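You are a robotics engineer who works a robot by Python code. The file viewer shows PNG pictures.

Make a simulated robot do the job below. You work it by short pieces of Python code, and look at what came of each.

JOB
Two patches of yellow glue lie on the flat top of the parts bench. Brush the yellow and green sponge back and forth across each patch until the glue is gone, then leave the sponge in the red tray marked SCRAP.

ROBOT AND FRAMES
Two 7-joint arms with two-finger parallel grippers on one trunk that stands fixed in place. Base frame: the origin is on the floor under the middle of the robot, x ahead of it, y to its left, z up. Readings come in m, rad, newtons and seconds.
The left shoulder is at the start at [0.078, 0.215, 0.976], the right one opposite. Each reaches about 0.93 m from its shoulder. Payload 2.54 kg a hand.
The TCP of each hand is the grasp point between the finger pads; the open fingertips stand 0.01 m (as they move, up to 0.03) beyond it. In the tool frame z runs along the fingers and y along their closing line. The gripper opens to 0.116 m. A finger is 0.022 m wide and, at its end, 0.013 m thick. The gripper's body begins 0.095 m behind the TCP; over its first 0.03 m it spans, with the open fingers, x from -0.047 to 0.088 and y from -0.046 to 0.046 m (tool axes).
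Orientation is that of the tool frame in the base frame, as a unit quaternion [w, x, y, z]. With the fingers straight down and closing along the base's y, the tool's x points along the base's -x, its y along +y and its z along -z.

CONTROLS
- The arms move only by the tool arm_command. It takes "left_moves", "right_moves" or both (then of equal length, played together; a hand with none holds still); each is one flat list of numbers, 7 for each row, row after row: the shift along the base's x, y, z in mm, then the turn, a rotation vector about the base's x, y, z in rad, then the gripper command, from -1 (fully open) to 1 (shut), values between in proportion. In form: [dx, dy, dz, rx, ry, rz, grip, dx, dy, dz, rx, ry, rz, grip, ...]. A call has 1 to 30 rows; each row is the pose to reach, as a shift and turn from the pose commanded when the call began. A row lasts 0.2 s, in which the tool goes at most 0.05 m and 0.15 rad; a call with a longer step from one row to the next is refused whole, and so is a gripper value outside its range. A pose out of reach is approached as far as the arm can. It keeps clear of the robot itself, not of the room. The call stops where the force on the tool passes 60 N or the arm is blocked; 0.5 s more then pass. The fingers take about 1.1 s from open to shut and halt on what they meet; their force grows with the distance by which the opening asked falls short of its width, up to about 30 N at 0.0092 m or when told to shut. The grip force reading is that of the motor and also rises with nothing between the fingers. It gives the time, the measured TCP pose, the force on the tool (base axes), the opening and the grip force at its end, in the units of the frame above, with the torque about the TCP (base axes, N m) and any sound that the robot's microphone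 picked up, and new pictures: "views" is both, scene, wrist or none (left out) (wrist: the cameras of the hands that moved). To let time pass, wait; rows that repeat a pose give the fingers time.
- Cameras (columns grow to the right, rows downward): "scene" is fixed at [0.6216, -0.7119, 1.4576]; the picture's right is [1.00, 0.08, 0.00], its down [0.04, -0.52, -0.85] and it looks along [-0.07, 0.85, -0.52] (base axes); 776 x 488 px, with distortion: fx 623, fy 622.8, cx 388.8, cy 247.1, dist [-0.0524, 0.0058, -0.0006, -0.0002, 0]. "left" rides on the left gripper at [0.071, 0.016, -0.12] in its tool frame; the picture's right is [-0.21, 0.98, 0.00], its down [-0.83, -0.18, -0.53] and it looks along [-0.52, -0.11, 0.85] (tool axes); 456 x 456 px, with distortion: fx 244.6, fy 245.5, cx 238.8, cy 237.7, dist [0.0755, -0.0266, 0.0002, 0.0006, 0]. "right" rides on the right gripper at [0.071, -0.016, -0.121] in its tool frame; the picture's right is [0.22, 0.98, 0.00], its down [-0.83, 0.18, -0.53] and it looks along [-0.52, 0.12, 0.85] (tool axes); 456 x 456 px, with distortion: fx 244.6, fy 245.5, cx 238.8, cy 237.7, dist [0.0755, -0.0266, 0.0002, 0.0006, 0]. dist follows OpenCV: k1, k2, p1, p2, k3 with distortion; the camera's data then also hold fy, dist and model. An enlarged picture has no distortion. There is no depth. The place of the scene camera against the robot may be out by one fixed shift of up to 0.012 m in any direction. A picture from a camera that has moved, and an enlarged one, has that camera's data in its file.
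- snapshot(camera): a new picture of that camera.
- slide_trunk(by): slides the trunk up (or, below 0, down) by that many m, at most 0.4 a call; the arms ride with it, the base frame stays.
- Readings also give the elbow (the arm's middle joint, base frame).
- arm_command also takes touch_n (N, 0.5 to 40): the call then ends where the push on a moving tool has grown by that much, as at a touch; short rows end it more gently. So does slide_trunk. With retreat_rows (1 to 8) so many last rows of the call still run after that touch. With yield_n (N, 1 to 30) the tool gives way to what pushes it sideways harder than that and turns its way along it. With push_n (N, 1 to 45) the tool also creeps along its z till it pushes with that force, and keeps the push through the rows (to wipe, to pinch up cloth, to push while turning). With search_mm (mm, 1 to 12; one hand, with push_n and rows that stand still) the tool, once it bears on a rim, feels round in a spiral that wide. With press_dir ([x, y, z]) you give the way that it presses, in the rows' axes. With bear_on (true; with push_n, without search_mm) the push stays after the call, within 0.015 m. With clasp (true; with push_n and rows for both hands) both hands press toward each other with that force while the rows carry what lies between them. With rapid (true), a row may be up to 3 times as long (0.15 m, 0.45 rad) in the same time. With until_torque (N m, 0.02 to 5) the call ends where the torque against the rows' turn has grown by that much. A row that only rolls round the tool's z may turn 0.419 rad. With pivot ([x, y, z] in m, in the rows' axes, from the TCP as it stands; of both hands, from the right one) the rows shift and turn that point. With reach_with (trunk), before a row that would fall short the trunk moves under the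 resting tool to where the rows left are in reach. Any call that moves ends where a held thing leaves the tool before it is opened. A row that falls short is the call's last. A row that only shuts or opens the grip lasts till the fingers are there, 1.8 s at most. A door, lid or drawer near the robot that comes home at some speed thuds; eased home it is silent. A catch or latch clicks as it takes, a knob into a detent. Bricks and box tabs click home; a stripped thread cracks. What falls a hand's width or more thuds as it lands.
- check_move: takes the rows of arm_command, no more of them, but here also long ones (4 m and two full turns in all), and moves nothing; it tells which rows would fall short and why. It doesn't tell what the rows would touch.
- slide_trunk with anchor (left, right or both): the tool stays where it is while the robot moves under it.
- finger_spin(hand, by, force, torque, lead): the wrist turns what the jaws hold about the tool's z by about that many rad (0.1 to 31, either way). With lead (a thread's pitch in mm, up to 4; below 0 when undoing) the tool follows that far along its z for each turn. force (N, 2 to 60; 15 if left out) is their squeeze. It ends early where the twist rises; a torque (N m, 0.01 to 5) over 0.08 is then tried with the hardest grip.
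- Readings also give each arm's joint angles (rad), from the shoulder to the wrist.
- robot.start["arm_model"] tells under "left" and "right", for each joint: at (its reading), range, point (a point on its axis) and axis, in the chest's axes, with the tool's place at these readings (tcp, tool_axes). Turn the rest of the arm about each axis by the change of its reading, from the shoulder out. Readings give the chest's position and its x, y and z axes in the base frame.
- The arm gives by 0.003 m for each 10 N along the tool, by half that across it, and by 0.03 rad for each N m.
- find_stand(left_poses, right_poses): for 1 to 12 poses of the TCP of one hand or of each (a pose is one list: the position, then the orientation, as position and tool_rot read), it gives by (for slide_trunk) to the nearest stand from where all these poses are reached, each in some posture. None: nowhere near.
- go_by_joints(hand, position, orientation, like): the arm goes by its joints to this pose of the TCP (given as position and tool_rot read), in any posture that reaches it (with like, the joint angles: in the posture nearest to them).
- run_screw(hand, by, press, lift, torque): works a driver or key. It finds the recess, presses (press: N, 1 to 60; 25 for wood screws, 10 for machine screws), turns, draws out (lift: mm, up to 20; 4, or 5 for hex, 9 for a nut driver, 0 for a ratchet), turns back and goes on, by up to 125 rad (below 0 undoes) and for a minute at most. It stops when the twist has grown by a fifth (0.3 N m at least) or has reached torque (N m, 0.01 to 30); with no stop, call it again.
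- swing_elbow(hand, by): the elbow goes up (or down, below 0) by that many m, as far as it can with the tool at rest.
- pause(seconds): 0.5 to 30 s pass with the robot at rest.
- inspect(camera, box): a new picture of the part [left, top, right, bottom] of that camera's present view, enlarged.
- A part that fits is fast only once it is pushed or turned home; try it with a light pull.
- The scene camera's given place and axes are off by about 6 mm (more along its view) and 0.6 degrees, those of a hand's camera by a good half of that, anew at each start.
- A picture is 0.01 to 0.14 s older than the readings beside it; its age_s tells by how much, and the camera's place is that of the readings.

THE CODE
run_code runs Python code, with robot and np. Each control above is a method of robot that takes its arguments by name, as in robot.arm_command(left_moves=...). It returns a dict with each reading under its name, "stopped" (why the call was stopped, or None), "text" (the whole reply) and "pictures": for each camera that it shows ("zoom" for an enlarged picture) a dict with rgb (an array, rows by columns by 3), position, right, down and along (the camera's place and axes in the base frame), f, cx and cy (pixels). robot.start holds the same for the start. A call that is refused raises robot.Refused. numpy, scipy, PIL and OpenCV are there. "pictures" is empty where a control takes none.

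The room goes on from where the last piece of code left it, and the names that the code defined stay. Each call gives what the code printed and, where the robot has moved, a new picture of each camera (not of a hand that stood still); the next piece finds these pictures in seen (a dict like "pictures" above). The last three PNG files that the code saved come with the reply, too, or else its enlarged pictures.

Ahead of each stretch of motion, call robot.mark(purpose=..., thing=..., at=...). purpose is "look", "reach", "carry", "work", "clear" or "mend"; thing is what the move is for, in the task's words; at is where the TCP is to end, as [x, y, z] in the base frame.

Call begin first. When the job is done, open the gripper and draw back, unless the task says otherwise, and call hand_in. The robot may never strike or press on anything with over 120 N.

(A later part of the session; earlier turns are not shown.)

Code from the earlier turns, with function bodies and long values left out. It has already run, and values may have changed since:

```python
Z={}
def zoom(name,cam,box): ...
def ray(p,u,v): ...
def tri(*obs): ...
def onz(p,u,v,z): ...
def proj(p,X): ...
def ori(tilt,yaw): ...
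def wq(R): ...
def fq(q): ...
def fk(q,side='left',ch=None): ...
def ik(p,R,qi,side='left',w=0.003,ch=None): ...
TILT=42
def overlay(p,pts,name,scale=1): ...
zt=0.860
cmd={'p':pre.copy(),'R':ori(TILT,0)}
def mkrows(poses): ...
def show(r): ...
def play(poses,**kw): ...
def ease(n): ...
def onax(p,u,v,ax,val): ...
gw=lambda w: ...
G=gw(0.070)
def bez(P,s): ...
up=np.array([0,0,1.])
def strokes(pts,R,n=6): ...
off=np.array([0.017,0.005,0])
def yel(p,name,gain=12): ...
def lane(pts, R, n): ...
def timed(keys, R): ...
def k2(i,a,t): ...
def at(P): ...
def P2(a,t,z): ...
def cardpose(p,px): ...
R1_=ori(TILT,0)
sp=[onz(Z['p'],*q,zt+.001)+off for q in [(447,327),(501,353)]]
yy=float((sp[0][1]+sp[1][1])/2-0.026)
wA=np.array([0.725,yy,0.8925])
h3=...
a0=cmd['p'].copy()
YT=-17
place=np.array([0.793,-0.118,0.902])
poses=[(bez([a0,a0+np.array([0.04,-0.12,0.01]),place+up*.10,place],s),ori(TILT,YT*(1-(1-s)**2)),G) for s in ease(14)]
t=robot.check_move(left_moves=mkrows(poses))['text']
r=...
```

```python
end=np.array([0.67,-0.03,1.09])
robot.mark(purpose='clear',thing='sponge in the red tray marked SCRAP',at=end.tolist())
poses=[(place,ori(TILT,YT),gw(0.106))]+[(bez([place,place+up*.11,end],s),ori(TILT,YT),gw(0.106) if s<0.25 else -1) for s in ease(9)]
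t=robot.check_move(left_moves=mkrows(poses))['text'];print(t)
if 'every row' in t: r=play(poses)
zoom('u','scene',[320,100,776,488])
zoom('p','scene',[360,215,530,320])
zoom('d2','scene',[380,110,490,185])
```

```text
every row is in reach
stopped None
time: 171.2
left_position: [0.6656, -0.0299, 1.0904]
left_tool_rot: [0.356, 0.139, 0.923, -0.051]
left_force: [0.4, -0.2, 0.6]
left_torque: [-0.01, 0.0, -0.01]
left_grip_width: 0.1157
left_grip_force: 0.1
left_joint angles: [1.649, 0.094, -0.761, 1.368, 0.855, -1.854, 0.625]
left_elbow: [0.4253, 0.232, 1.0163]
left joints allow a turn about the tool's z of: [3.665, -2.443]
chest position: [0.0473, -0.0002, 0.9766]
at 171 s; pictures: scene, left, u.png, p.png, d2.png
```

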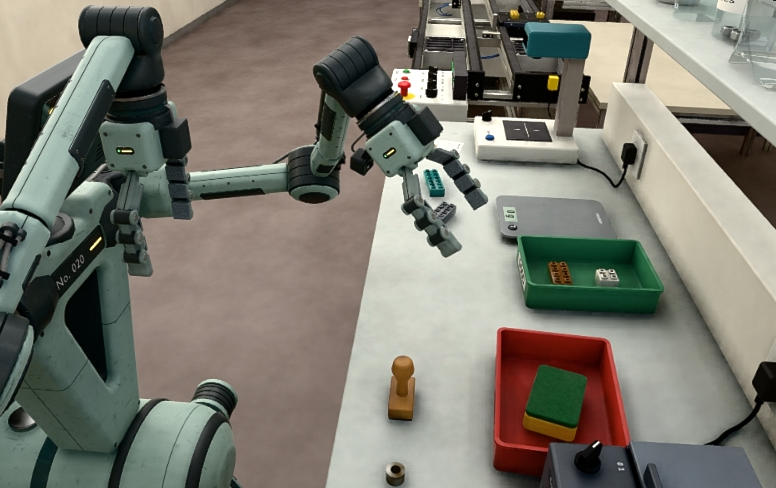

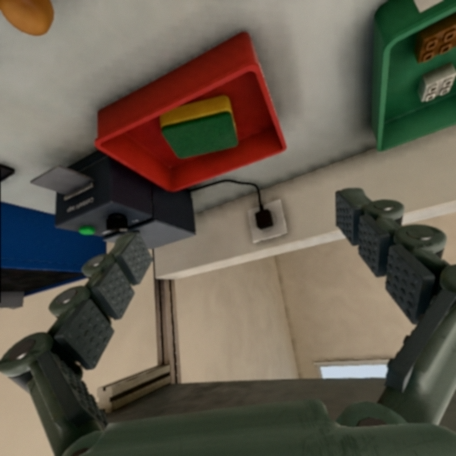

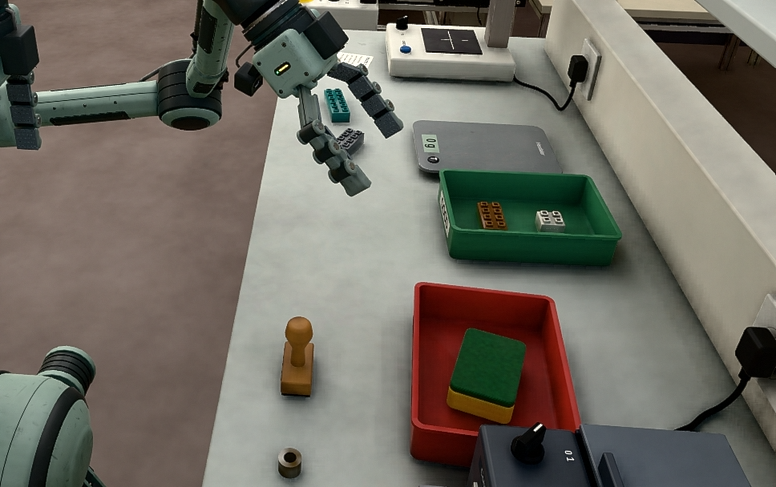

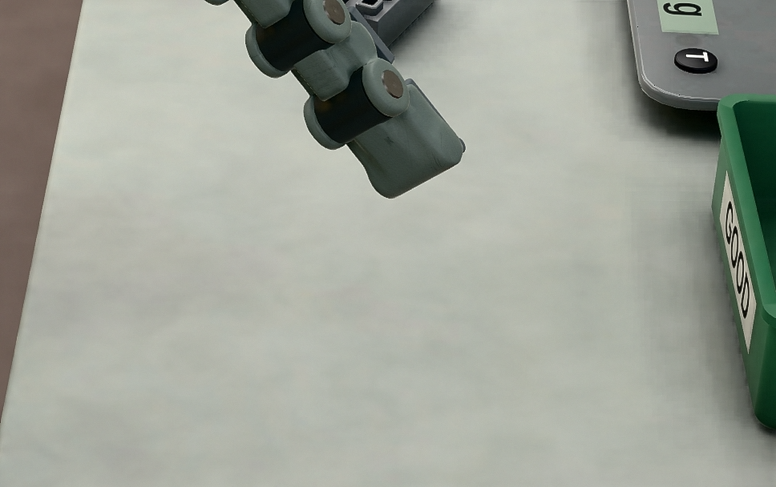

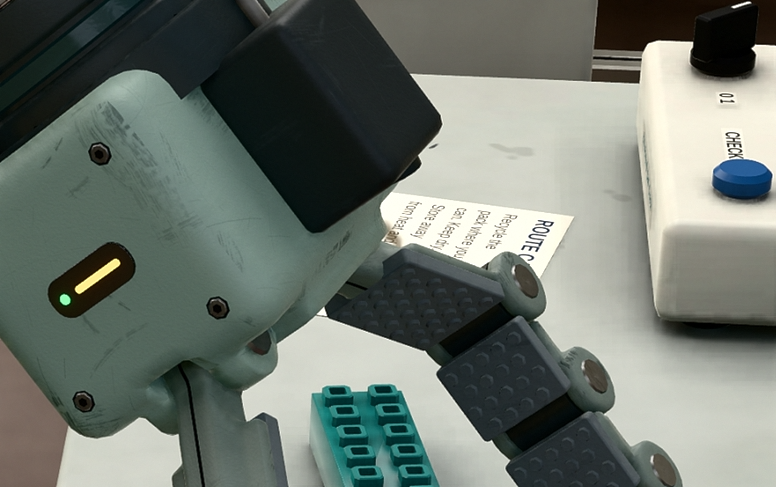

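Request:
hand_in()

```text
Handed in.
```

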